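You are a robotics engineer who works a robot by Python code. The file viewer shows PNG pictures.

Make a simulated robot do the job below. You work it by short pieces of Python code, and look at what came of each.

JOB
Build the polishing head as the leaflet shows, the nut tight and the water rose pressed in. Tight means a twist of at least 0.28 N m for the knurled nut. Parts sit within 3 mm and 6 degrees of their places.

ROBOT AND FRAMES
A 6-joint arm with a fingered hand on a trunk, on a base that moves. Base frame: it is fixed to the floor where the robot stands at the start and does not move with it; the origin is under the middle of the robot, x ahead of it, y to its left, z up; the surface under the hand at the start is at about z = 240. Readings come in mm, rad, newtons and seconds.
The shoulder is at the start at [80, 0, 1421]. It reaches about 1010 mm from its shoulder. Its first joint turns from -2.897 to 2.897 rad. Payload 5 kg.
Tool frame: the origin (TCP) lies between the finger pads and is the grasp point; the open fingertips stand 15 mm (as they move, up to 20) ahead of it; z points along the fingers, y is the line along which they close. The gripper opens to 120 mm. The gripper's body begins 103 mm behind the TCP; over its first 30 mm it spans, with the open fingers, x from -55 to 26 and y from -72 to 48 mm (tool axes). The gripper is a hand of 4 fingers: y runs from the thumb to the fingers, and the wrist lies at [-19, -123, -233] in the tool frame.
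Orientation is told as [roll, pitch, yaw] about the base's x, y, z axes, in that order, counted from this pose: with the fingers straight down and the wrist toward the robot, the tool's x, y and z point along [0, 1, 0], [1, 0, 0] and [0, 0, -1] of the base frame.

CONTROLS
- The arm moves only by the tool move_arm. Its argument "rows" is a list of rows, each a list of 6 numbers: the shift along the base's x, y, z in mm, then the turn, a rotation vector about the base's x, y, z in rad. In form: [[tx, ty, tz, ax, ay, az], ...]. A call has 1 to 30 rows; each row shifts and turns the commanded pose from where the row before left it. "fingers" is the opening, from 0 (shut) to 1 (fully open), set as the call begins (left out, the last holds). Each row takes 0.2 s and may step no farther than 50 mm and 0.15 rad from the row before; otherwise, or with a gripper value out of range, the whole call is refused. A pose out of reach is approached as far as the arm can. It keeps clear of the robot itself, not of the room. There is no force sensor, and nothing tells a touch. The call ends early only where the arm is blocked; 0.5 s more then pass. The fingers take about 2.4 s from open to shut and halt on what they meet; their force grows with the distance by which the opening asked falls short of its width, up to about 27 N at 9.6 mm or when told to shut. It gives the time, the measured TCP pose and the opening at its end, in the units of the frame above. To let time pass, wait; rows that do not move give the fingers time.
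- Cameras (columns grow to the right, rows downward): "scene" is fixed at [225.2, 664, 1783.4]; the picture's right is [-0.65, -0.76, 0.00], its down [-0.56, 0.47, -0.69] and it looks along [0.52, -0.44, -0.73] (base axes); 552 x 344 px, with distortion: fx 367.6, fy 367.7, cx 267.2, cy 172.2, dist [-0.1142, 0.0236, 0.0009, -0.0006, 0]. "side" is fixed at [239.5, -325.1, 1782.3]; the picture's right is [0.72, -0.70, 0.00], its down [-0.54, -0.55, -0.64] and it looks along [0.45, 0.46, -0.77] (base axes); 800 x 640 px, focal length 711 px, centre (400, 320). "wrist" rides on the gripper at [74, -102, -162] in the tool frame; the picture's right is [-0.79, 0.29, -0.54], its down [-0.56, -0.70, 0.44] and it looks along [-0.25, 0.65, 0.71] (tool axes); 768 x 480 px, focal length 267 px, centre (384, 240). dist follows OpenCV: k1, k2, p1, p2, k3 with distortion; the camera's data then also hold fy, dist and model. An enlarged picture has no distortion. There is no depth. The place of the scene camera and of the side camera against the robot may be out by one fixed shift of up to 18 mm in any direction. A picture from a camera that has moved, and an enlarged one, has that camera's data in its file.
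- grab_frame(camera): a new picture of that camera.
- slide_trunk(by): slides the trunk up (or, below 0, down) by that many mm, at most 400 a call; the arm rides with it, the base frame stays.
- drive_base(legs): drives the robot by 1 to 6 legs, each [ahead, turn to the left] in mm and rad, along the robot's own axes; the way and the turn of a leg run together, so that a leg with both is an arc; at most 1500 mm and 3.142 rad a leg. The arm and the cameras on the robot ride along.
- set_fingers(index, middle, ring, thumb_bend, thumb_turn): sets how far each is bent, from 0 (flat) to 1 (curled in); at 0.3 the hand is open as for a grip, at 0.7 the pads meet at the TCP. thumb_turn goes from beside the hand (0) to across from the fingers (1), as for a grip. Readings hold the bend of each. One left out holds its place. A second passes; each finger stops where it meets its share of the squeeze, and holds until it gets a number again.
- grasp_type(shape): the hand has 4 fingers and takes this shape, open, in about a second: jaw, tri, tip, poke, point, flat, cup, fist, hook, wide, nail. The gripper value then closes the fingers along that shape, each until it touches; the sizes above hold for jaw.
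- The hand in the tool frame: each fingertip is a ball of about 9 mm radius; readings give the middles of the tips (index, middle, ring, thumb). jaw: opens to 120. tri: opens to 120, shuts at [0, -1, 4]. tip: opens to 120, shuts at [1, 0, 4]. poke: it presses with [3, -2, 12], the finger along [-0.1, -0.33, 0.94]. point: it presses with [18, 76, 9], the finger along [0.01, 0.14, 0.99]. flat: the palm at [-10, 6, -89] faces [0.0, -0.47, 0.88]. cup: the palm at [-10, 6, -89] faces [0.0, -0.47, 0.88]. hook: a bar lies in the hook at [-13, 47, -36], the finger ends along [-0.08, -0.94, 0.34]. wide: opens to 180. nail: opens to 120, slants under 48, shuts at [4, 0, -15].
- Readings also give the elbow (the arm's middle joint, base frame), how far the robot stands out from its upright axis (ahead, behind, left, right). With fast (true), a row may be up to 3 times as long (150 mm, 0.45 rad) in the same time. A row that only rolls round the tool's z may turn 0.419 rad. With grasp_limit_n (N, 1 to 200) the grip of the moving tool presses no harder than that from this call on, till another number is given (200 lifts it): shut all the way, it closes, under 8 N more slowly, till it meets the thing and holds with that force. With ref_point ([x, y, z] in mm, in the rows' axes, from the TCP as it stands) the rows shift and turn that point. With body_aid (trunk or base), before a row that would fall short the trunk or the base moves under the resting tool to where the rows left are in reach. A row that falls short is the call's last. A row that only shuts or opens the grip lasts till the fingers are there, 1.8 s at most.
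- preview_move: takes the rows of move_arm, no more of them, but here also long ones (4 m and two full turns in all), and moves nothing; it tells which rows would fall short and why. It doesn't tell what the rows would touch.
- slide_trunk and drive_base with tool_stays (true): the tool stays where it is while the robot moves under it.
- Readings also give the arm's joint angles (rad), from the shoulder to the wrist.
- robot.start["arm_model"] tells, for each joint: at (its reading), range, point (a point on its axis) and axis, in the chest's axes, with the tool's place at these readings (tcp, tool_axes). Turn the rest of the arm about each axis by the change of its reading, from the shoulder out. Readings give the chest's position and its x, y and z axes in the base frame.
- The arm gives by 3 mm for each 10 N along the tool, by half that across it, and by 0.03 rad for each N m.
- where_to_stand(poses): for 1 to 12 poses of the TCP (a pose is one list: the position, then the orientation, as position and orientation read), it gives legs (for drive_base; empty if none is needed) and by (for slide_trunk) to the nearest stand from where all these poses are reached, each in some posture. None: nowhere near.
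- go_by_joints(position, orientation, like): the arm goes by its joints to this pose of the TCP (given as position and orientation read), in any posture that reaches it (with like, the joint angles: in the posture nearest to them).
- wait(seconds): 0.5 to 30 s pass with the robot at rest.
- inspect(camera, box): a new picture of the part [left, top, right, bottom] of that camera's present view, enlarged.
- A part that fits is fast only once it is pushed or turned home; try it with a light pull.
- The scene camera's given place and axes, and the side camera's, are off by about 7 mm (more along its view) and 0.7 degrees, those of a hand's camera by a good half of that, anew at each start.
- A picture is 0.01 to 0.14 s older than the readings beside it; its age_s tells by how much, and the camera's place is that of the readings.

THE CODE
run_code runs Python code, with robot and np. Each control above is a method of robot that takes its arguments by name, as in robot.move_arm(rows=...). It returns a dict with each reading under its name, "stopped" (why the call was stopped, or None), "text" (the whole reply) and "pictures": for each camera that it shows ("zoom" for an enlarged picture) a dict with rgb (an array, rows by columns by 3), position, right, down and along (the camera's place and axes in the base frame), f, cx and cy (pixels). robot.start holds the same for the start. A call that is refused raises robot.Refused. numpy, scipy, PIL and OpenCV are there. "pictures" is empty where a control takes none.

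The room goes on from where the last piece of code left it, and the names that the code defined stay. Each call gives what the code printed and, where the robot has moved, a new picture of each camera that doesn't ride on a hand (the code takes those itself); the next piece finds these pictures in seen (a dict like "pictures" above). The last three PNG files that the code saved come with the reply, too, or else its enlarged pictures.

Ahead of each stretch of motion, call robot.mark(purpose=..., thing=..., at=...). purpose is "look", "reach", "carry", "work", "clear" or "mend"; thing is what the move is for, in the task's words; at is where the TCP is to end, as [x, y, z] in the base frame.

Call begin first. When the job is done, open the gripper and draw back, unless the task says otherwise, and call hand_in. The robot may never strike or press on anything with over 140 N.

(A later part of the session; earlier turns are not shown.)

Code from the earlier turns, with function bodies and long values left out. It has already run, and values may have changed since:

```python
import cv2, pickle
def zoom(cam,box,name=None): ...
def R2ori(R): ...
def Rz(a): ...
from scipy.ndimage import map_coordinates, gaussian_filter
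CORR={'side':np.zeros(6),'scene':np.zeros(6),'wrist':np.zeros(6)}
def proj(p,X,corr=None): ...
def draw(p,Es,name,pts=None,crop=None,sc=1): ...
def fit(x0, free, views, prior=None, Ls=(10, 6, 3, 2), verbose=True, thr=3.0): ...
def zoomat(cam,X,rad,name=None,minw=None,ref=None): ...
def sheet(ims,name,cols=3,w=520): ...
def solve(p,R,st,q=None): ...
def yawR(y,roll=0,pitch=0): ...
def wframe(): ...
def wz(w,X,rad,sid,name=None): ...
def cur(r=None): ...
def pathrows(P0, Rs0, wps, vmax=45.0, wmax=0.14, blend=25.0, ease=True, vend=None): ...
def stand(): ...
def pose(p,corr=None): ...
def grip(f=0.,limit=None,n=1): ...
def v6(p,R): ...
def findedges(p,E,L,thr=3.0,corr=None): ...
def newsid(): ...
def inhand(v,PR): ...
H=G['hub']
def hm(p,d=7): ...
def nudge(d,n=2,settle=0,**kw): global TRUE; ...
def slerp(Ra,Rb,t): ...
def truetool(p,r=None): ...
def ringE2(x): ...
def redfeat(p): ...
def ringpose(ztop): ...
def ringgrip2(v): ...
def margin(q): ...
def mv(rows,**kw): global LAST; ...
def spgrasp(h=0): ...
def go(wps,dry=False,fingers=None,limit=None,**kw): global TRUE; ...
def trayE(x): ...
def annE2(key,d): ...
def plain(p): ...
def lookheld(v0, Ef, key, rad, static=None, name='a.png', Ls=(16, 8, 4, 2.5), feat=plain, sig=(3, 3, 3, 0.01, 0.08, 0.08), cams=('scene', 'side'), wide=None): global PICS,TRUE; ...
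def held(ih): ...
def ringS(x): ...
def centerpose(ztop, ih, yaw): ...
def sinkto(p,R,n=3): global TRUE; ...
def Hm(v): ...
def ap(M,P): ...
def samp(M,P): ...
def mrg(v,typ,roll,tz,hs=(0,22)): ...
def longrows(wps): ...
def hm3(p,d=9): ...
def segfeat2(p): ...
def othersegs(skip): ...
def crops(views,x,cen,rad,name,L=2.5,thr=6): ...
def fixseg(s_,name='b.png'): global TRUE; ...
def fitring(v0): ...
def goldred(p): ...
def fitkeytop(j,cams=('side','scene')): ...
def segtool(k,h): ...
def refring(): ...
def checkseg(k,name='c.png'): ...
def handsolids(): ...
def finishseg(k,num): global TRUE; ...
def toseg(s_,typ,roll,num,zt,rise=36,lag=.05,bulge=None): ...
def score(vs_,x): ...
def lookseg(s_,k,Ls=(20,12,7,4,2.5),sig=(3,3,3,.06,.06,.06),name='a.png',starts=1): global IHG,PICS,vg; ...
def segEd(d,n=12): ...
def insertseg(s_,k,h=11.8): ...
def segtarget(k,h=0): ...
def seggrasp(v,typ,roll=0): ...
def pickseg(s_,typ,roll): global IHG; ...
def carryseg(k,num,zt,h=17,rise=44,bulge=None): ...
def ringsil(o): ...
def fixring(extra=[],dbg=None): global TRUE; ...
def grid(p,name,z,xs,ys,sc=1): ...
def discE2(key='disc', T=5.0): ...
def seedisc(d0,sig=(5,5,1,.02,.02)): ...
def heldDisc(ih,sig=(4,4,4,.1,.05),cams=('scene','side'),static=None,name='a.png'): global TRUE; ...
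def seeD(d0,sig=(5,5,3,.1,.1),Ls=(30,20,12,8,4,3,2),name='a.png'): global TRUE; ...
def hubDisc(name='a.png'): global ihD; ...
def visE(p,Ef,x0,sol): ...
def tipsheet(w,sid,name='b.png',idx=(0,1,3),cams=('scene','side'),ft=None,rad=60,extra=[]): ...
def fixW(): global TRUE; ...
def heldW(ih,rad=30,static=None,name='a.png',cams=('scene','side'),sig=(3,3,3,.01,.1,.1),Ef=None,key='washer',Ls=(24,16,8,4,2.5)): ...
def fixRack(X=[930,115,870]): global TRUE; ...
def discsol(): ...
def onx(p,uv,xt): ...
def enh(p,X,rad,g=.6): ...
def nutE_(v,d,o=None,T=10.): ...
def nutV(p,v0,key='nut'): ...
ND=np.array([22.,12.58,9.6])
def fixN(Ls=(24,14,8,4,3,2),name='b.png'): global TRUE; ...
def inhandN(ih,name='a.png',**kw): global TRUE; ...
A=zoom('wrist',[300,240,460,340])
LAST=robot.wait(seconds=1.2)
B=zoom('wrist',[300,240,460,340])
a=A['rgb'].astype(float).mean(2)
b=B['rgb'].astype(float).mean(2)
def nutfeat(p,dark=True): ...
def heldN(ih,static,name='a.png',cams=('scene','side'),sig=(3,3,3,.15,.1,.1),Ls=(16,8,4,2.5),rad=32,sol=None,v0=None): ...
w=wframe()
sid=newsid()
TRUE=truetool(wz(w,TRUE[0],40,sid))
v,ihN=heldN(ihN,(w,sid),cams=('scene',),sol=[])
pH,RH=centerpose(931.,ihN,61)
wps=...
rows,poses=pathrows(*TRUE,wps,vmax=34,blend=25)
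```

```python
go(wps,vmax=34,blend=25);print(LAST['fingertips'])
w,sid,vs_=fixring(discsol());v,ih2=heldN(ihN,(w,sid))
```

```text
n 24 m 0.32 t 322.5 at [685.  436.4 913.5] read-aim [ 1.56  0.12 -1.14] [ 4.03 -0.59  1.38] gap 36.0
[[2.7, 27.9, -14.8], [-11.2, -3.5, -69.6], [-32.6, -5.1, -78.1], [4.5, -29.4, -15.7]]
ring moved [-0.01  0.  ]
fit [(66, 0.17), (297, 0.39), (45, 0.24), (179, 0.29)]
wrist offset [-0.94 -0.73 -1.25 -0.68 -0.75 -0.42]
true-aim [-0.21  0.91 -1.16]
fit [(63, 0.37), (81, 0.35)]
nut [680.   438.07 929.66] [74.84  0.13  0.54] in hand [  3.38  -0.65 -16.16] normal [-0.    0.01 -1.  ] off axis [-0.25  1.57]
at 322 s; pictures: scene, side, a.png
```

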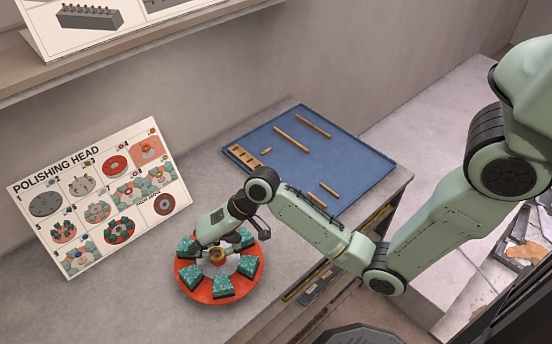

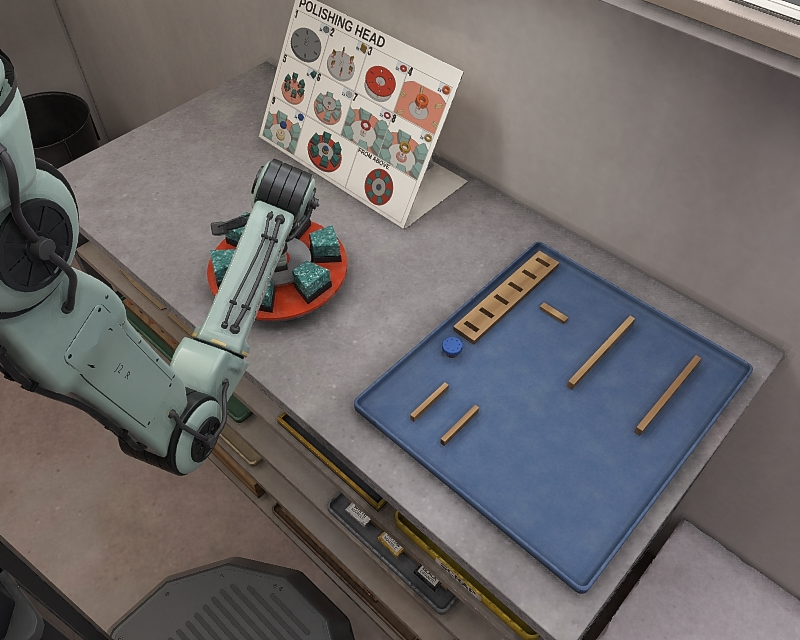

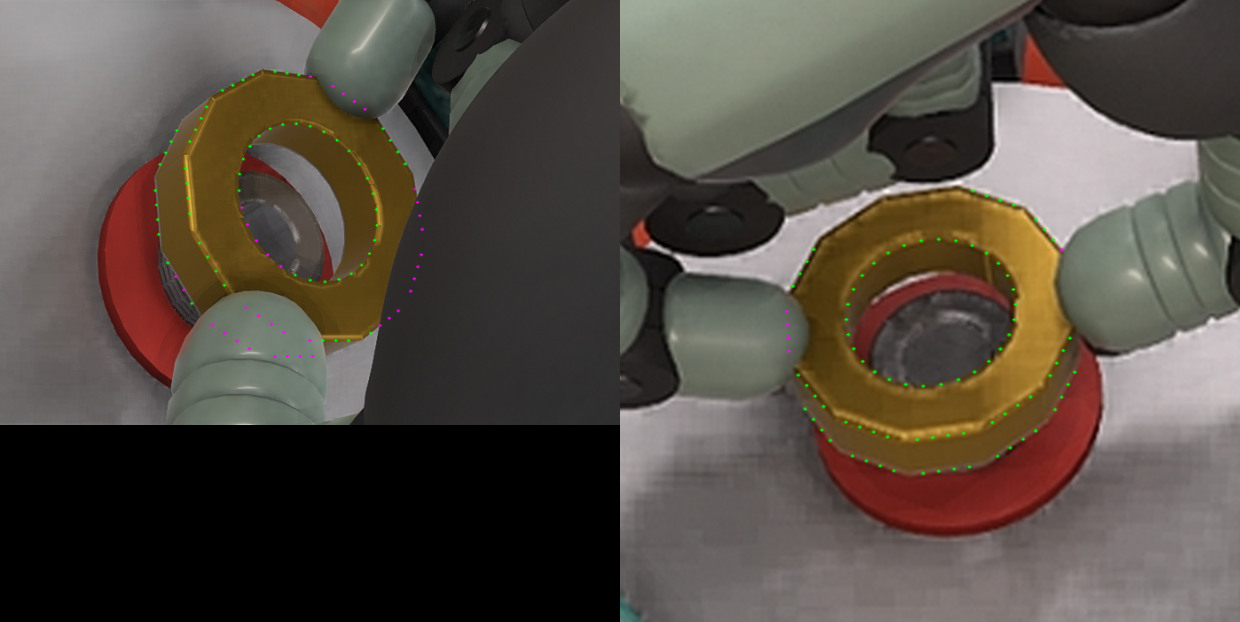

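```python
ihN=ih2;pH,RH=centerpose(921.5,ihN,61);sinkto(pH+[-.2,-.6,0],RH,3)
w,sid,vs_=fixring(discsol());v,ih2=heldN(ihN,(w,sid),Ls=(10,6,4,2.5))
```

```text
sink t 323.6 [ 0.2  -2.21 -8.12] read-aim [ 0.67 -2.88  2.25] [[2.7, 27.9, -14.8], [-11.2, -3.5, -69.6], [-32.6, -5.1, -78.1], [2.7, -28.6, -15.6]] 36.0
ring moved [ 0.01 -0.01]
fit [(64, 0.21), (292, 0.36), (37, 0.31), (169, 0.33)]
wrist offset [-2.09 -1.06  0.16 -1.24 -0.79 -2.79]
true-aim [-1.03 -1.24  1.83]
fit [(58, 0.27), (81, 0.27)]
nut [679.41 434.27 923.56] [75.82  0.69  0.36] in hand [  2.88  -0.8  -16.39] normal [-0.01  0.   -1.  ] off axis [-0.84 -2.23]
at 324 s; pictures: scene, side, a.png
```

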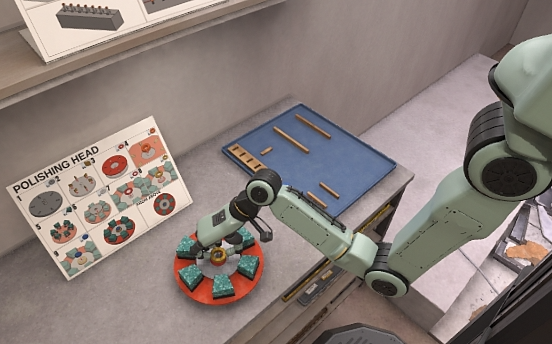

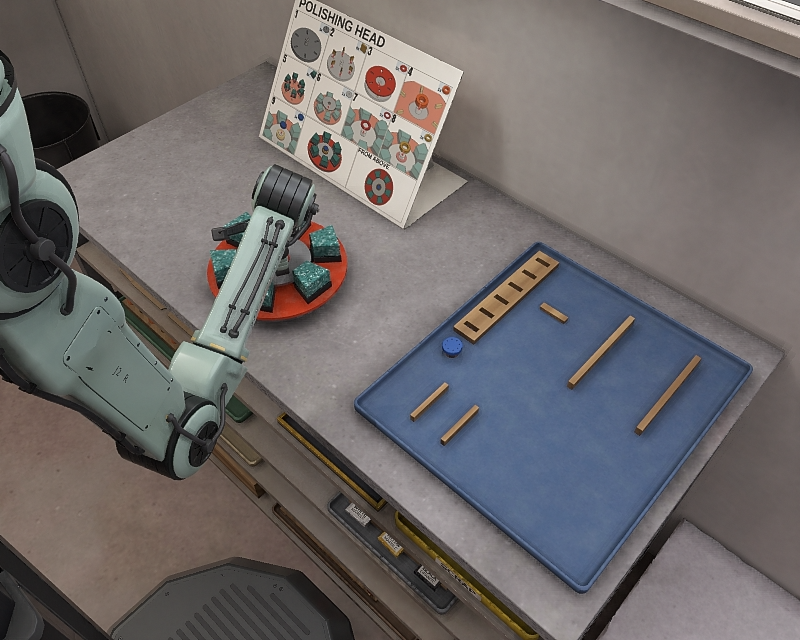

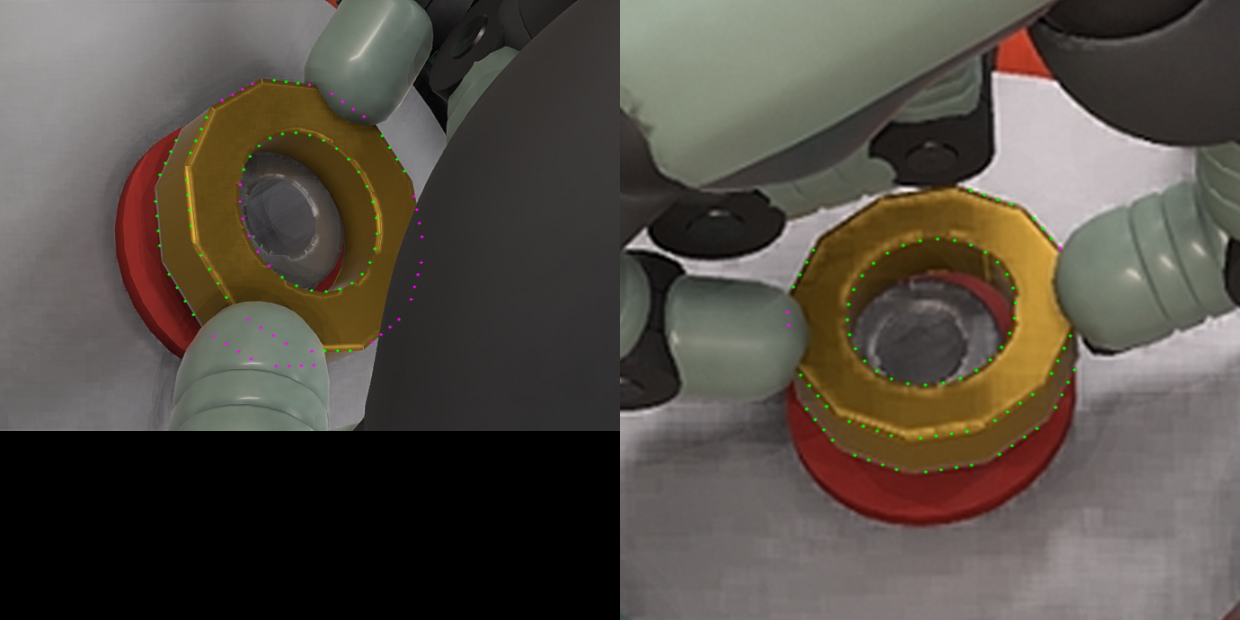

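```python
mv([[.5,1.2,1.,0,0,0],[.2,.6,0,0,0,0],[0,0,-1.5,0,0,0]]);TRUE=(TRUE[0]+[.7,1.8,-2.],TRUE[1]);print(LAST['position'],LAST['fingertips'],LAST['time'])
ihN=ih2;w,sid,vs_=fixring(discsol());v,ih2=heldN(ihN,(w,sid),Ls=(10,6,4,2.5))
```

```text
[685.2, 435.7, 905.5] [[2.7, 27.9, -14.8], [-11.2, -3.5, -69.6], [-32.6, -5.1, -78.1], [2.7, -28.6, -15.6]] 324.5
ring moved [-0.  0.]
fit [(60, 0.2), (291, 0.37), (29, 0.34), (169, 0.29)]
wrist offset [-1.17 -0.22 -1.49  0.35 -2.92  0.51]
true-aim [ 0.95  0.08 -1.05]
fit [(66, 0.22), (81, 0.27)]
nut [680.94 436.3  920.31] [76.3  -0.16 -0.43] in hand [  3.07  -0.79 -16.19] normal [ 0.01  0.01 -1.  ] off axis [ 0.69 -0.2 ]
at 325 s; pictures: scene, side, a.png
```

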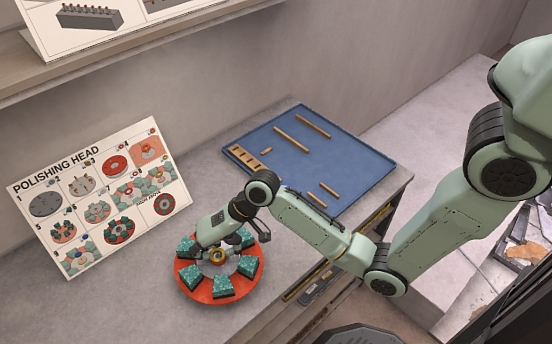

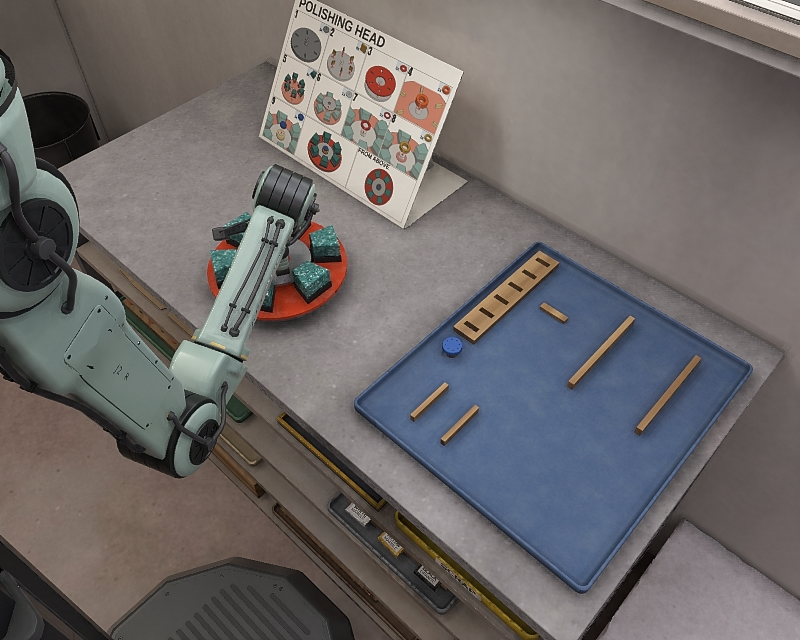

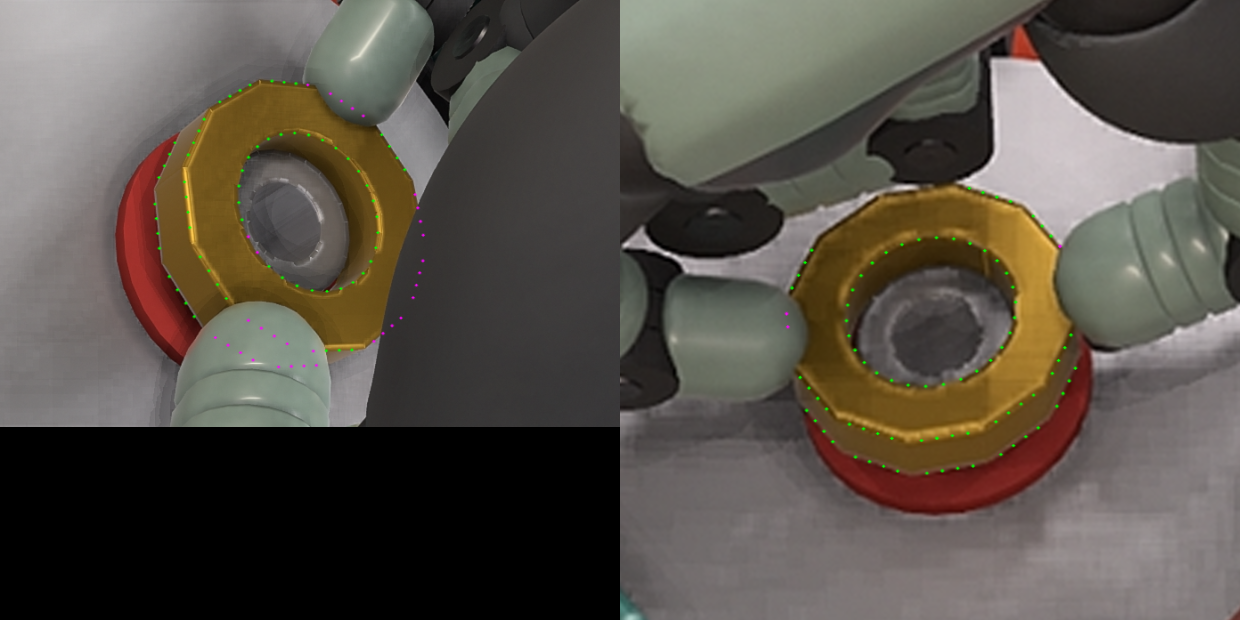

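```python
ihN=ih2;nudge(np.array([-.4,0,-4.]),2)
w,sid,vs_=fixring(discsol());v,ih2=heldN(ihN,(w,sid),Ls=(10,6,4,2.5))
```

```text
t 325.1 read [683.8, 434.3, 902.4] aim [683.65 435.62 900.13] [2.7, 27.9, -14.8] [2.4, -28.3, -16.2]
ring moved [-0. -0.]
fit [(61, 0.2), (288, 0.37), (31, 0.31), (158, 0.27)]
wrist offset [-0.9  -0.21 -1.48  0.62 -1.13 -1.2 ]
true-aim [-0.69 -0.06  1.66]
fit [(68, 0.23), (79, 0.33)]
nut [680.18 436.34 917.62] [76.3  -0.1   0.36] in hand [  2.8   -0.53 -15.84] normal [-0.01  0.01 -1.  ] off axis [-0.07 -0.16]
at 325 s; pictures: scene, side, a.png
```

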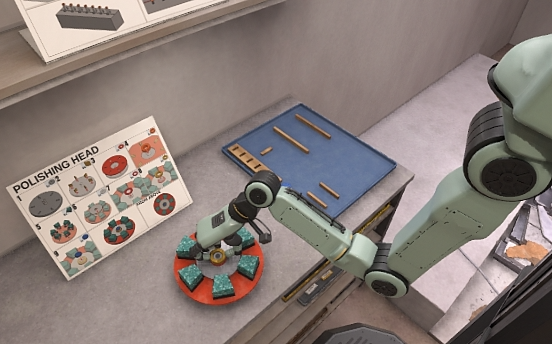

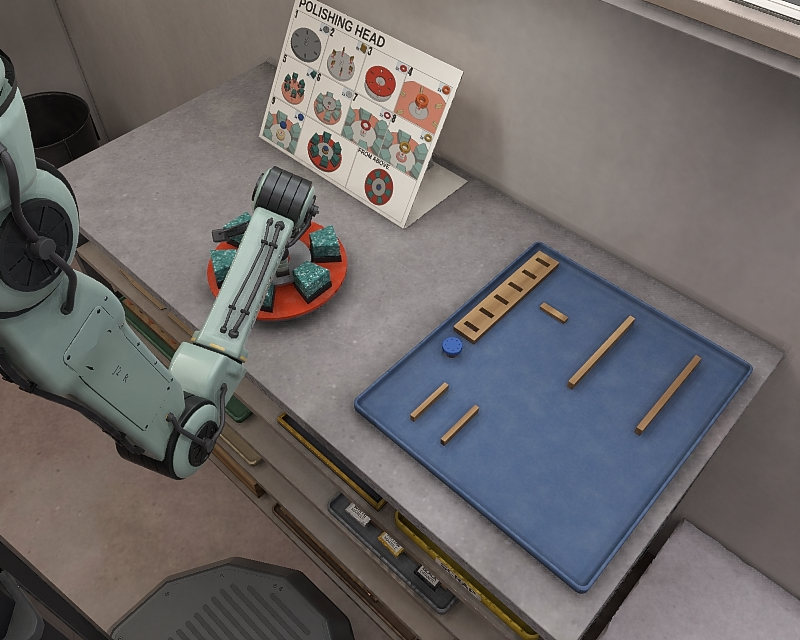

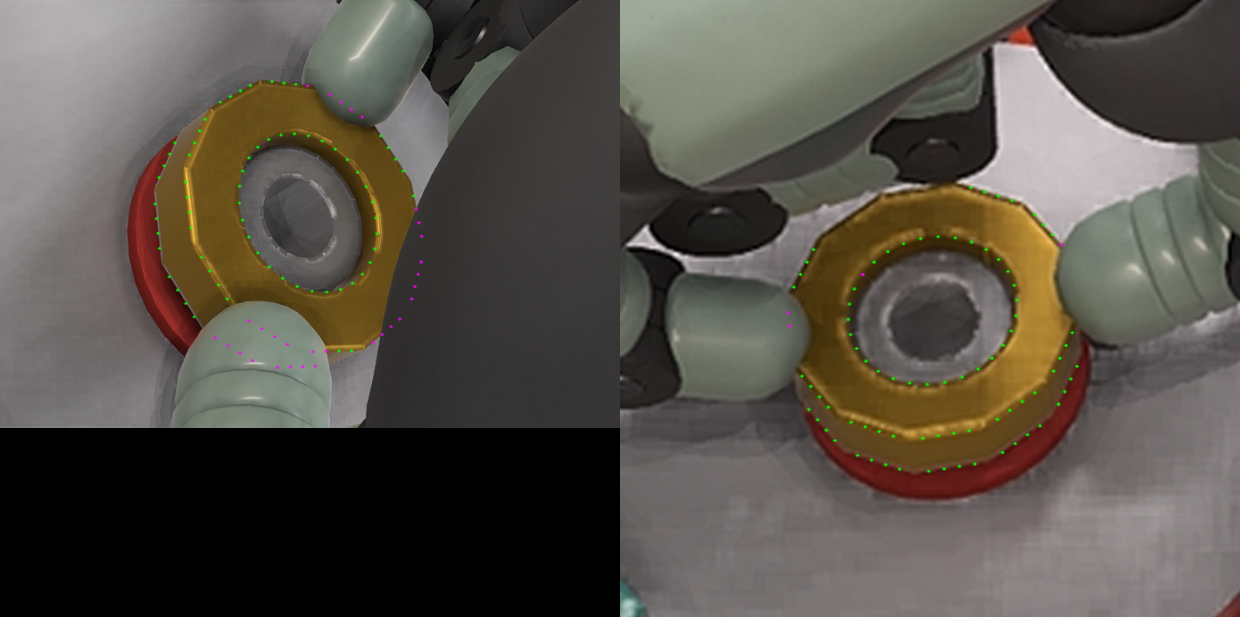

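```python
ihN=ih2;robot.mark(purpose='clear',thing='knurled nut',at=[float(a) for a in TRUE[0]+[0,0,45]])
grip(.42,None,1)
w,sid,vs_=fixring(discsol());v,_=heldN(ihN,(w,sid),Ls=(14,8,4,2.5));NV=v.copy()
st=stand();print(st)
for dz in (0,60,100,130):
    s2=list(st);s2[3]+=dz;out=[]
    for sgn in (1,-1):
        q=None;y=35
        while abs(y-35)<200:
            q,m=solve(np.r_[H[:2],917.],yawR(y),s2,q)
            if m<0.02: break
            y+=5*sgn
        out.append((y-5*sgn,np.round(q,2).tolist()))
    print(dz,out)
print(robot.start['arm_model'])
```

```text
grip t 326.6 gap 50.5 [[2.5, 35.3, -13.3], [-10.5, -6.0, -55.8], [-33.2, -8.4, -66.8], [1.7, -34.8, -15.0]] [683.6, 435.0, 903.3]
ring moved [-0.  0.]
fit [(62, 0.26), (270, 0.31), (33, 0.3), (160, 0.29)]
wrist offset [-0.89 -0.19 -1.39  0.45 -0.74 -1.3 ]
true-aim [-0.55 -0.24  0.49]
fit [(83, 0.3), (88, 0.31)]
nut [680.24 436.38 917.56] [76.51 -0.09  0.4 ] in hand [  2.41   0.   -15.28] normal [-0.01  0.01 -1.  ] off axis [-0.01 -0.12]
(196.3, 155.0, 0.054, 1429.7)
0 [(120, [-0.31, 0.4, 0.0, 1.53, 0.7, -2.0, -1.54]), (-45, [-0.8, 0.27, 0.0, 1.71, -0.71, -1.99, 1.43])]
60 [(140, [-0.35, 0.47, 0.0, 1.23, 0.6, -2.0, -1.95]), (-60, [-0.8, 0.32, 0.0, 1.46, -0.65, -1.99, 1.78])]
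100 [(165, [-0.43, 0.59, 0.0, 0.9, 0.41, -2.0, -2.41]), (-75, [-0.77, 0.4, 0.0, 1.22, -0.55, -1.99, 2.09])]
130 [(205, [-0.56, 0.72, 0.0, 0.58, 0.06, -1.94, -3.0]), (-105, [-0.7, 0.58, 0.0, 0.84, -0.3, -1.99, 2.63])]
{'at': [0.76009, 0.76376, 0.0, 1.65073, 0.45047, -1.88251, -0.50231], 'range': [[-2.86234, 2.86234], [-1.15192, 2.16421], [0.0, 0.0], [0.03491, 2.56563], [-2.86234, 2.86234], [-2.00713, 2.00713], [-3.00197, 3.00197]], 'point': [[79.9, 0.2, 105.1], [79.9, 0.2, 0.1], [141.1, -58.0, -88.1], [304.2, -213.1, -267.2], [377.6, -282.8, -211.6], [488.9, -388.7, -39.0], [531.0, -388.7, -94.9]], 'axis': [[0.0001, -0.0001, -1.0], [-0.689, -0.7247, 0.0], [0.0, 0.0, 0.0], [-0.689, -0.7247, 0.0], [0.4817, -0.458, 0.7471], [-0.3845, -0.8766, -0.2894], [0.6018, -0.0003, -0.7987]], 'slides': [False, False, False, False, False, False, False], 'tcp': [611.8, -369.3, -272.0], 'tool_axes': [[-0.0001, 1.0, -0.0004], [1.0, 0.0001, -0.0001], [-0.0001, -0.0004, -1.0]]}
at 327 s; pictures: scene, side, a.png
```

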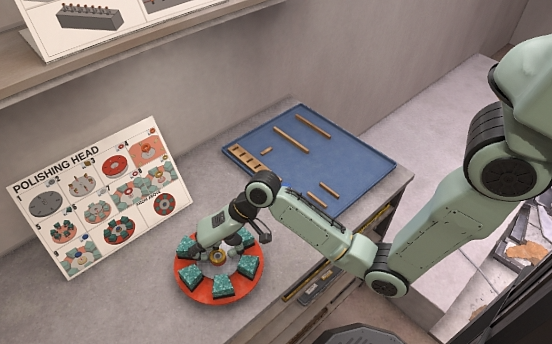

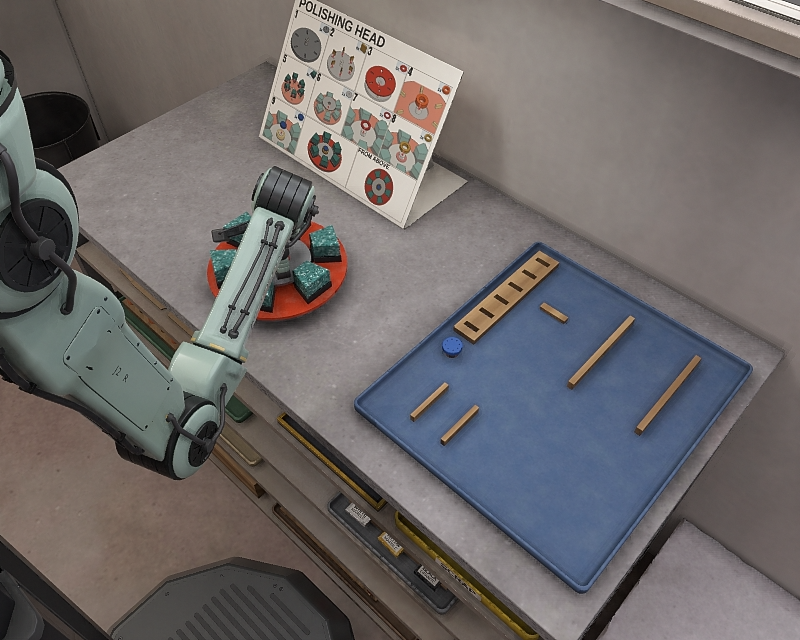

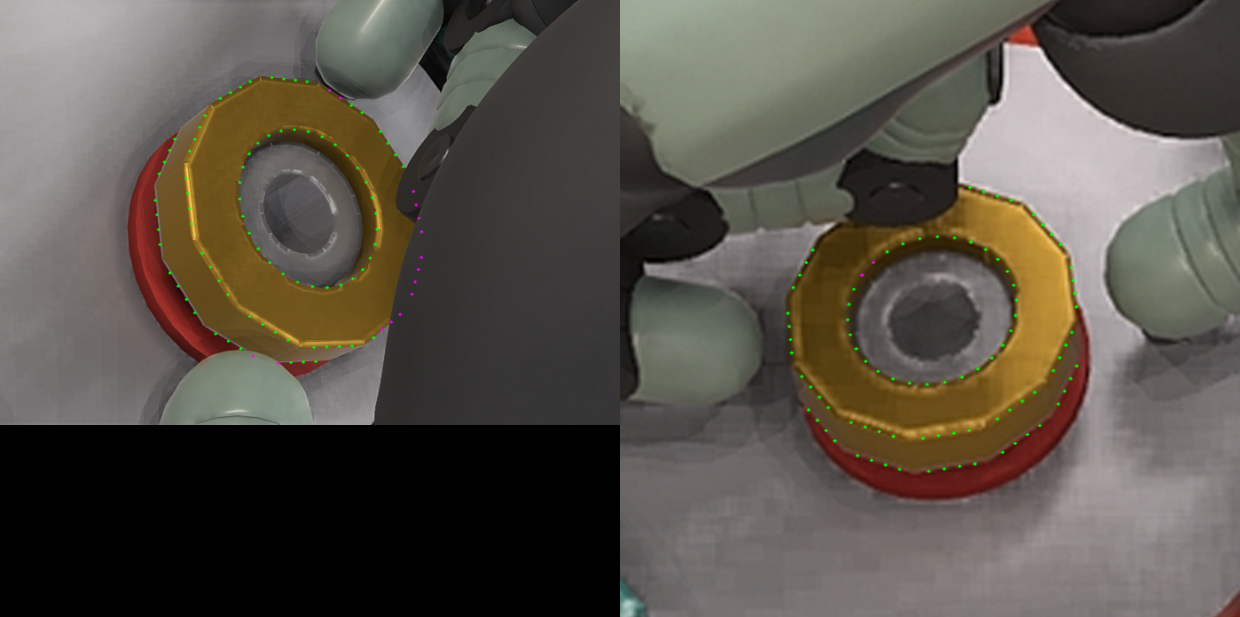

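```python
robot.mark(purpose='reach',thing='knurled nut',at=[680.,436.5,917.])
c0=np.array(LAST['chest position']);p0=cur()[0]
LAST=robot.slide_trunk(by=130);print(LAST['stopped'],LAST['time'],np.array(LAST['chest position'])-c0,cur()[0]-p0);TRUE=(TRUE[0]+[0,0,LAST['chest position'][2]-c0[2]],TRUE[1])
LAST=robot.grasp_type(shape='tri');print(LAST['text'])
```

```text
None 328.8 [  0.6  -0.3 129.3] [  0.9   1.2 129.4]
time: 329.7
position: [684.9, 436.1, 1032.5]
orientation: [0.001, -0.009, 1.065]
finger_gap: 113.9
shape: tri
bend: [0.31, 0.35, 0.95, 0.31, 0.96]
fingertips: [[9.6, 67.2, 4.9], [-11.5, 61.8, 4.7], [-33.0, -8.4, -64.2], [1.5, -68.1, 3.3]]
joint angles: [-0.354, 0.087, 0.0, 1.92, 0.384, -1.47, -0.592]
elbow: [342.2, 189.5, 1156.3]
trunk travel left (down, up): [-838.0, 2.0]
robot x, y, heading: [197.0, 156.7, 0.056]
stands out: [572.0, 296.0, 338.0, 338.0]
chest position: [194.7, 153.8, 1559.0]
chest axes: [[0.9985, 0.0545, 0.0], [-0.0545, 0.9985, -0.0001], [0.0, 0.0001, 1.0]]
at 330 s; pictures: scene, side
```

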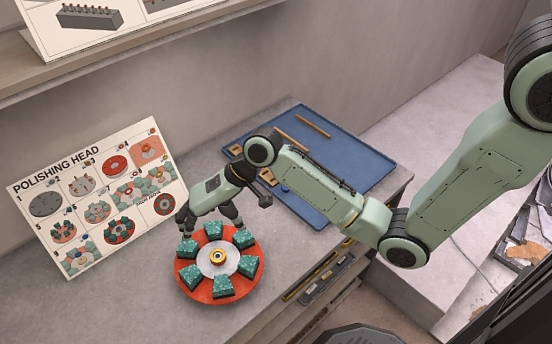

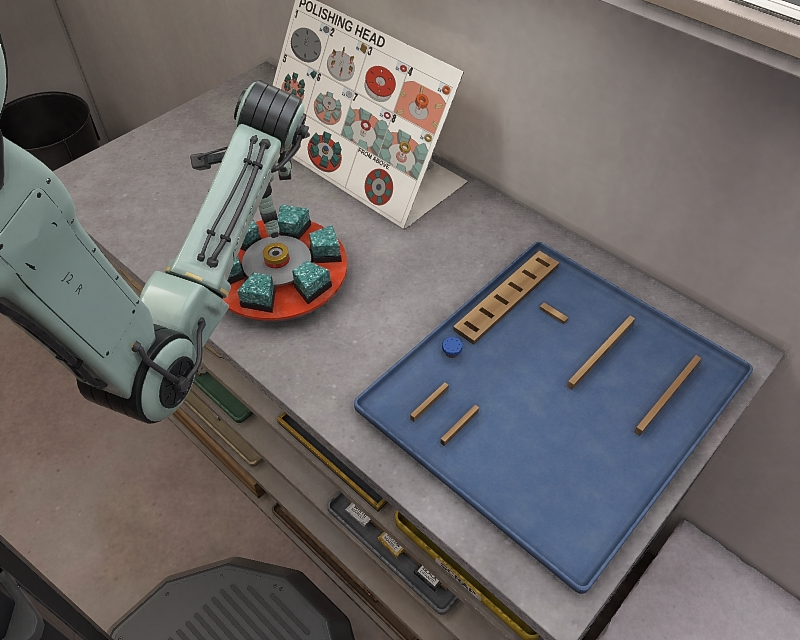

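```python
def rollrows(deg,step=.25,R=None):
    # rows that only roll about the tool's own z, eased; deg>0 is counter-clockwise from above
    R=TRUE[1] if R is None else R;ax=-R[:,2];tot=np.radians(abs(deg))/step;n=1
    while True:
        k=np.arange(n);v=np.minimum(np.minimum((k+.8)/2.2,(n-1-k+.5)/2.8),1)
        if v.sum()>=tot: break
        n+=1
    return [[0.,0.,0.,*[float(a) for a in ax*np.radians(deg)*x_/v.sum()]] for x_ in v]
wps=[(np.r_[H[:2]+[1,0],972],yawR(92)),(np.r_[H[:2],946],yawR(140)),(np.r_[H[:2],932],yawR(190))]
go(wps,dry=True,vmax=25,blend=15)
rows,poses=pathrows(*TRUE,wps,vmax=25,blend=15)
for y1 in (190,):
  for y2 in (-85,-95,-105):
    lr=longrows(wps+[(np.r_[H[:2],917],yawR(y1))]+[(np.r_[H[:2],917],yawR(y)) for y in np.linspace(y1,y2,12)[1:]])
    print(y1,y2,robot.preview_move(rows=lr)['text'][:400])
q=None
for y in range(190,-110,-15):
    q,m=solve(np.r_[H[:2],917.],yawR(y),stand(),q);print(y,np.round(q,2),round(m,2))
```

```text
rows 19 margin 0.02 elbow z 1157 [-0.49  0.67  0.    0.72  0.24 -1.99 -2.74] every row is in reach
fingertips at the last pose, as now bent (base frame): [[618.0, 414.0, 928.0], [619.0, 435.0, 928.0], [684.0, 469.0, 998.0], [750.0, 445.0, 929.0]]
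190 -85 every row is in reach
fingertips at the last pose, as now bent (base frame): [[698.0, 370.0, 913.0], [677.0, 373.0, 913.0], [649.0, 441.0, 983.0], [678.0, 503.0, 915.0]]
190 -95 every row is in reach
fingertips at the last pose, as now bent (base frame): [[686.0, 368.0, 913.0], [666.0, 375.0, 913.0], [650.0, 446.0, 983.0], [690.0, 503.0, 915.0]]
190 -105 every row is in reach
fingertips at the last pose, as now bent (base frame): [[675.0, 368.0, 913.0], [656.0, 378.0, 913.0], [653.0, 452.0, 983.0], [702.0, 501.0, 915.0]]
190 [-0.49  0.7   0.    0.62  0.24 -1.92 -2.76] 0.09
175 [-0.44  0.65  0.    0.72  0.36 -1.91 -2.53] 0.1
160 [-0.39  0.57  0.    0.85  0.47 -1.87 -2.31] 0.13
145 [-0.35  0.49  0.    0.99  0.56 -1.82 -2.08] 0.19
130 [-0.32  0.41  0.    1.13  0.62 -1.74 -1.85] 0.27
115 [-0.3   0.32  0.    1.26  0.64 -1.63 -1.63] 0.38
100 [-0.29  0.23  0.    1.39  0.64 -1.51 -1.4 ] 0.49
85 [-0.3   0.15  0.    1.5   0.59 -1.38 -1.16] 0.41
70 [-0.33  0.07  0.    1.59  0.49 -1.24 -0.9 ] 0.33
55 [-0.39  0.01  0.    1.66  0.34 -1.12 -0.58] 0.27
40 [-0.46 -0.02  0.    1.71  0.13 -1.05 -0.21] 0.24
25 [-0.55 -0.04  0.    1.72 -0.12 -1.05  0.19] 0.22
10 [-0.64 -0.02  0.    1.7  -0.34 -1.12  0.58] 0.24
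-5 [-0.71  0.02  0.    1.66 -0.5  -1.26  0.91] 0.28
-20 [-0.76  0.08  0.    1.59 -0.6  -1.41  1.19] 0.34
-35 [-0.79  0.15  0.    1.49 -0.64 -1.56  1.44] 0.41
-50 [-0.8   0.24  0.    1.38 -0.64 -1.71  1.67] 0.3
-65 [-0.8   0.32  0.    1.26 -0.61 -1.82  1.9 ] 0.18
-80 [-0.77  0.41  0.    1.12 -0.53 -1.91  2.14] 0.1
-95 [-0.74  0.5   0.    0.98 -0.43 -1.97  2.38] 0.04
at 330 s; pictures: scene, side
```

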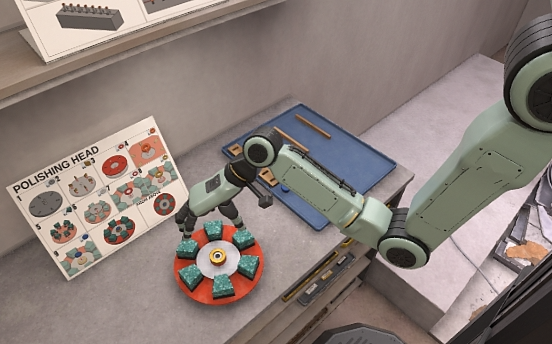

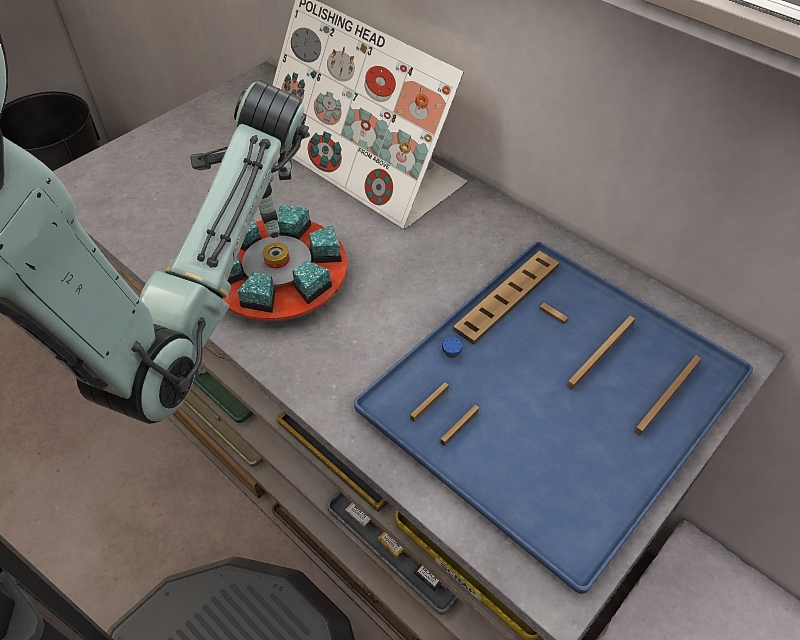

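```python
wps=[(np.r_[H[:2]+[1,0],972],yawR(92)),(np.r_[H[:2],946],yawR(140)),(np.r_[H[:2],934],yawR(185))]
go(wps,fingers=56/120,vmax=25,blend=15);print(LAST['fingertips'],LAST['chest position'])
w,sid,vs_=fixring(discsol(),dbg='c.png')
def seeN(w,sid,v0,**kw):
    v,_=heldN(None,(w,sid),v0=np.array(v0,float),sig=(1,1,3,.3,.03,.03),**kw);return v
NV=seeN(w,sid,NV,Ls=(8,4,2.5));print(TRUE[0]-np.r_[H[:2],0],R2ori(TRUE[1]))
```

```text
n 18 m 0.02 t 333.6 at [682.9 435.2 935.5] read-aim [ 2.65 -1.3   1.5 ] [-3.08  0.73  2.33] gap 56.3
[[10.3, 37.0, 4.9], [-11.6, 37.2, 4.4], [-33.0, -8.4, -64.2], [-0.1, -37.6, 2.7]] [195.1, 154.1, 1559.0]
ring moved [ 0.05 -0.  ]
fit [(75, 0.16), (341, 0.4), (52, 0.29), (214, 0.32)]
wrist offset [-0.67  0.09 -0.77  2.15  3.03  1.67]
true-aim [-0.16 -0.98  0.19]
fit [(88, 0.21), (8, 0.75), (86, 0.13)]
nut [680.29 436.64 917.35] [76.52  0.1   0.13] in hand [-1.13 -0.36 16.84] normal [ 0.  0. -1.] off axis [0.04 0.14]
[ -0.16  -0.98 934.19] [ 0.   -0.   -3.05]
at 334 s; pictures: scene, side, c.png, a.png
```

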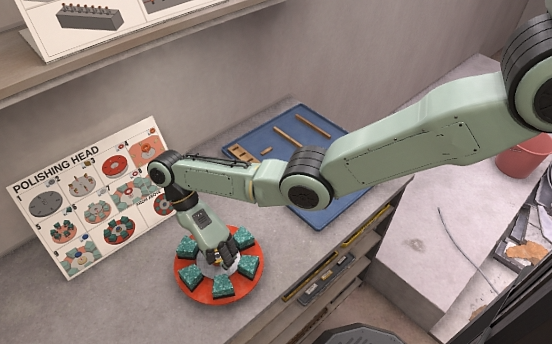

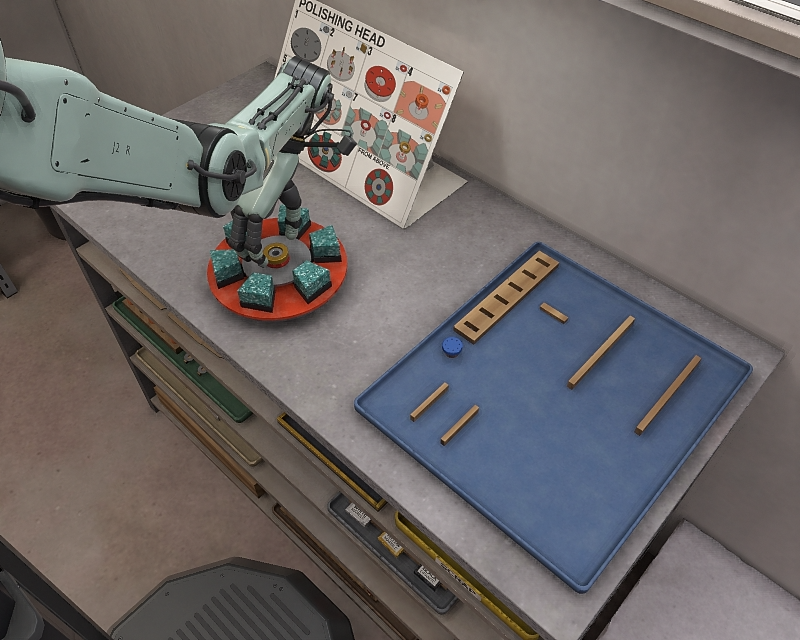

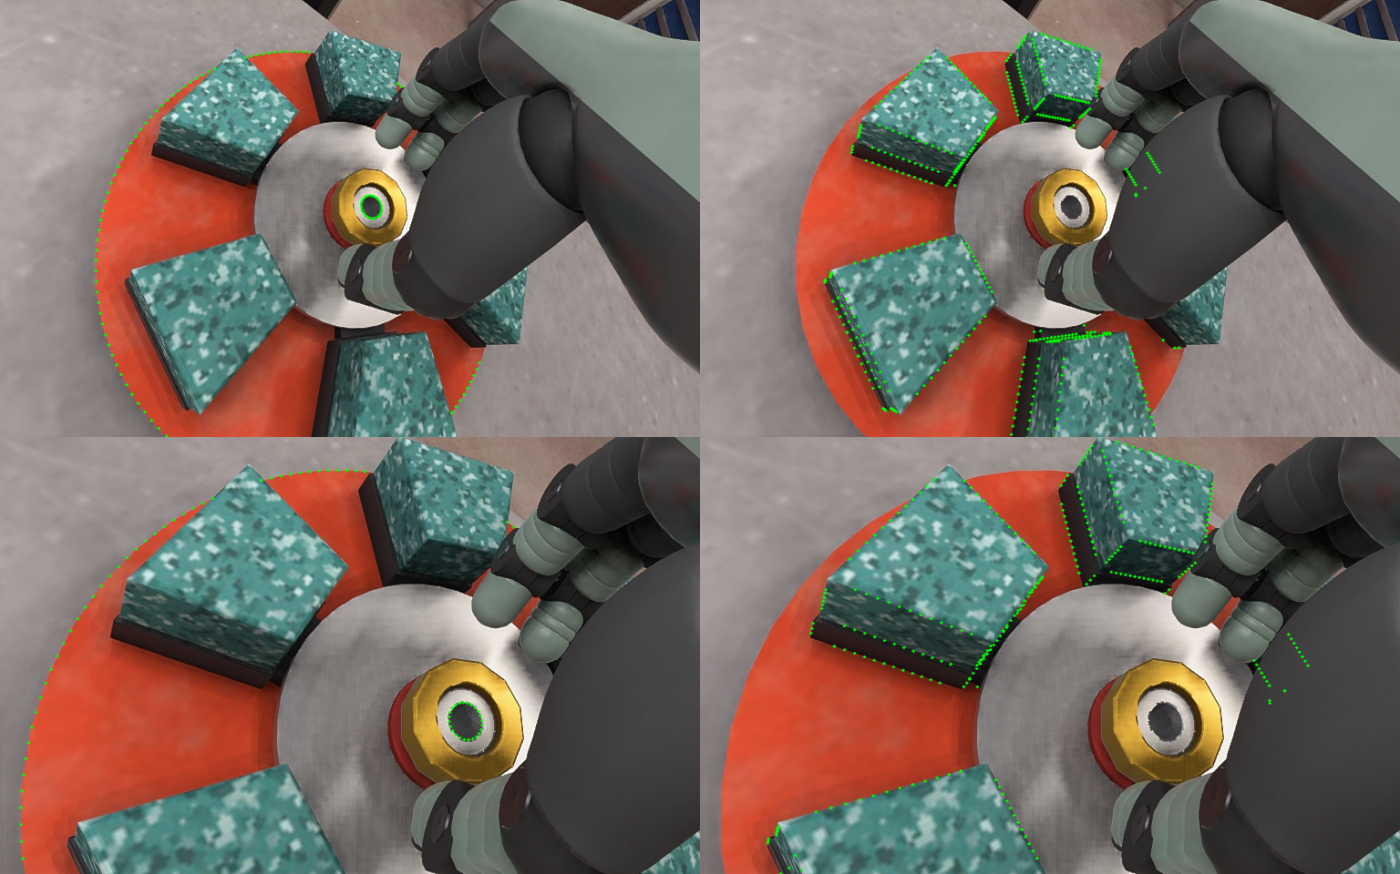

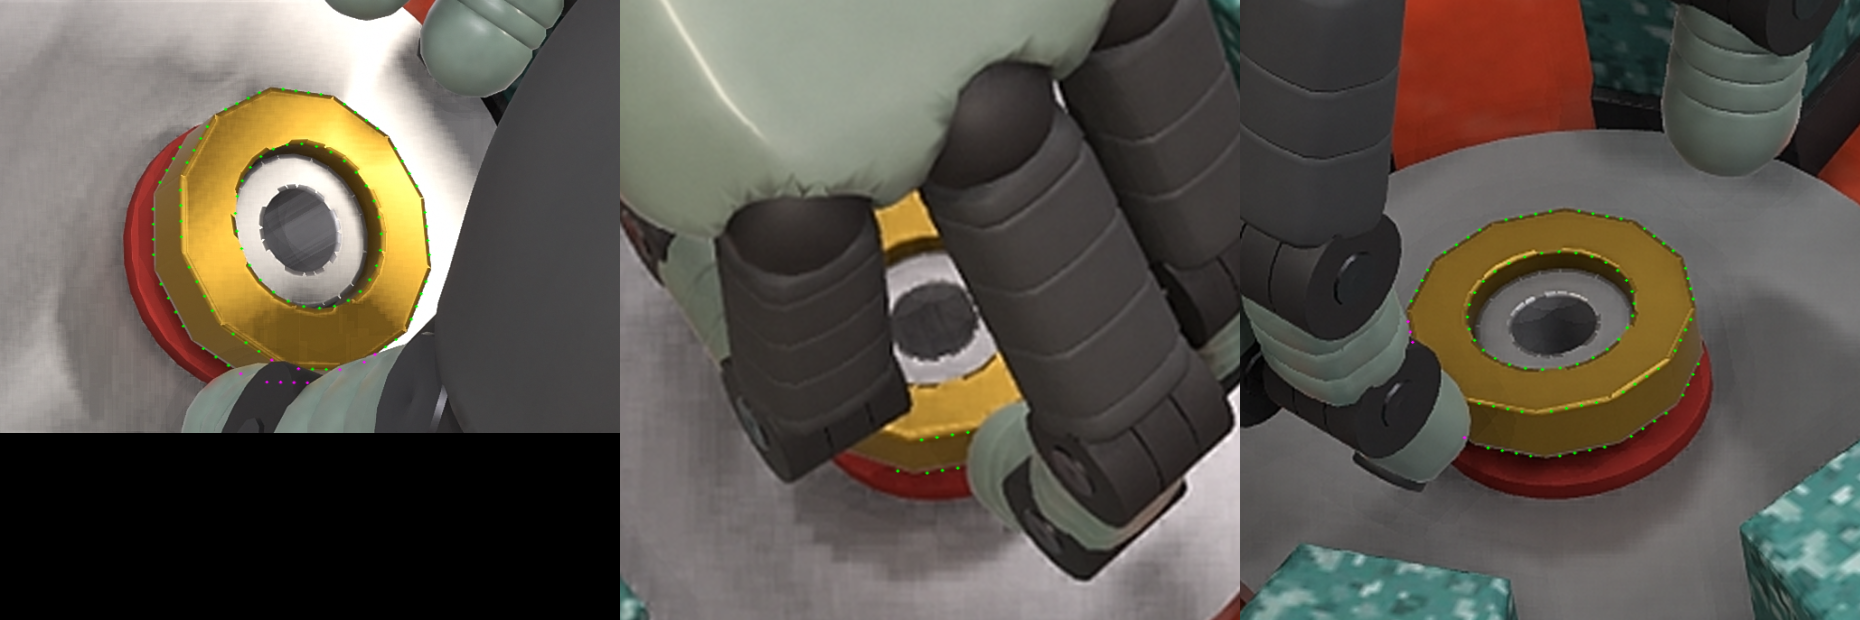

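```python
sinkto(np.r_[H[:2],916.3],yawR(185),4)
grip(0,16,1)
robot.mark(purpose='work',thing='knurled nut',at=[680.25,436.5,916.])
def turn(deg,step=.2,**kw):
    global TRUE
    R=Rz(np.radians(deg))@TRUE[1];rows=rollrows(deg,step,R=yawR(0))
    pv=robot.preview_move(rows=rows)['text']
    if 'every row is in reach' not in pv: print(pv);raise RuntimeError('not moved')
    mv(rows,**kw);TRUE=(TRUE[0],R);print('turn',deg,'n',len(rows),'t',LAST['time'],LAST['position'],np.degrees(LAST['orientation']),LAST['finger_gap'],LAST['fingertips'])
turn(-120)
w,sid,vs_=fixring(discsol());print(TRUE[0]-np.r_[H[:2],0],np.degrees(R2ori(TRUE[1])))
NV1=seeN(w,sid,NV+[0,0,-1,np.radians(-118),0,0],Ls=(14,8,4,2.5))
```

```text
sink t 335.1 [  0.16   0.98 -17.89] read-aim [1.95 0.9  0.4 ] [[10.3, 37.0, 4.9], [-11.6, 37.2, 4.4], [-33.0, -8.4, -64.2], [-0.1, -37.6, 2.7]] 56.3
grip t 336.4 gap 37.9 [[11.0, 25.5, 5.1], [-11.0, 26.0, 3.6], [-33.7, -7.7, -66.5], [0.3, -28.2, 3.6]] [682.3, 437.9, 916.3]
turn -120 n 13 t 339.7 [682.2, 436.8, 916.3] [ 0.11  0.11 64.92] 34.2 [[11.9, 25.6, 5.1], [-11.9, 25.1, 4.6], [-33.1, -4.7, -78.2], [0.3, -28.2, 3.6]]
ring moved [-0.05  0.01]
fit [(63, 0.2), (331, 0.39), (44, 0.24), (192, 0.35)]
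wrist offset [-1.95 -0.32 -1.99 -0.72 -1.59 -0.87]
true-aim [ 0.62  0.7  -0.25]
[  0.62   0.7  916.05] [ 0.03  0.04 64.9 ]
fit [(61, 0.28), (82, 0.36)]
nut [680.15 436.36 917.26] [-42.13  -0.44   0.49] in hand [ 0.3  -1.07 -1.22] normal [-0.    0.01 -1.  ] off axis [-0.1  -0.14]
at 340 s; pictures: scene, side, a.png
```

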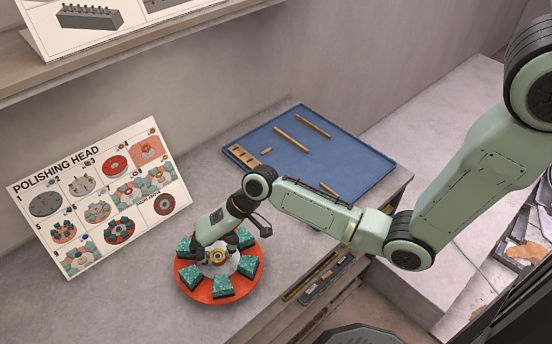

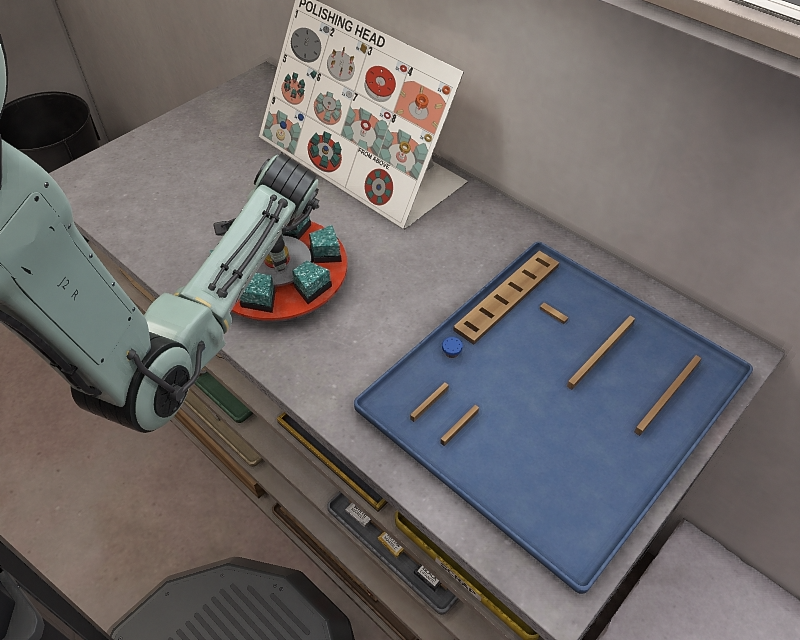

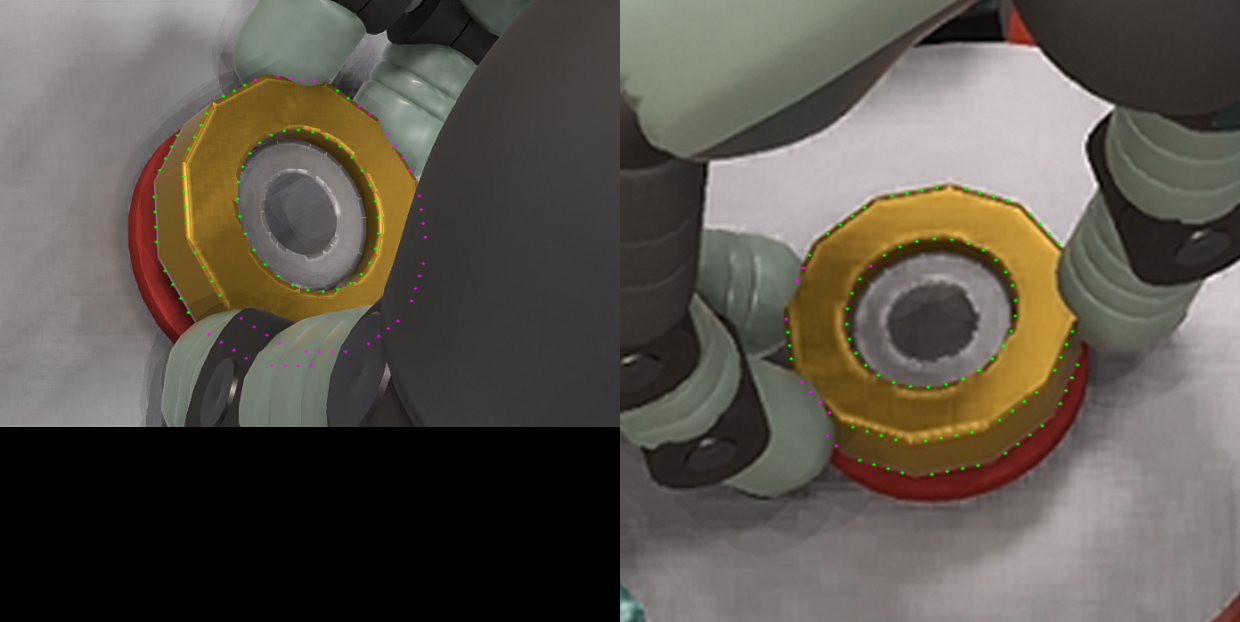

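```python
mv([[-.4,-.4,-1.2,0,0,0]]+rollrows(-150,.22,R=yawR(0)));TRUE=(TRUE[0]+[-.4,-.4,-1.],Rz(np.radians(-150))@TRUE[1]);print(LAST['time'],LAST['position'],np.degrees(LAST['orientation']),LAST['finger_gap'],LAST['fingertips'])
w,sid,vs_=fixring(discsol());print(TRUE[0]-np.r_[H[:2],0],np.degrees(R2ori(TRUE[1])))
NV2=seeN(w,sid,NV1+[0,0,-.6,np.radians(-150),0,0],Ls=(14,8,4,2.5))
```

```text
343.2 [682.2, 436.4, 916.1] [  0.11  -0.17 -85.08] 33.5 [[10.8, 25.1, 4.9], [-11.9, 25.1, 4.6], [-33.1, -4.7, -78.2], [0.3, -28.2, 3.6]]
ring moved [0.06 0.01]
fit [(59, 0.23), (340, 0.31), (45, 0.34), (216, 0.42)]
wrist offset [-2.67 -0.84 -0.88  2.25  0.97  1.71]
true-aim [ 0.15 -1.4   0.5 ]
[  0.37  -1.1  915.54] [  0.19  -0.06 -85.02]
fit [(59, 0.26), (9, 0.25), (22, 0.24)]
nut [680.39 436.46 916.15] [-190.6     0.13    0.28] in hand [-0.13 -1.07 -0.61] normal [ 0.01  0.   -1.  ] off axis [ 0.14 -0.04]
at 343 s; pictures: scene, side, a.png
```

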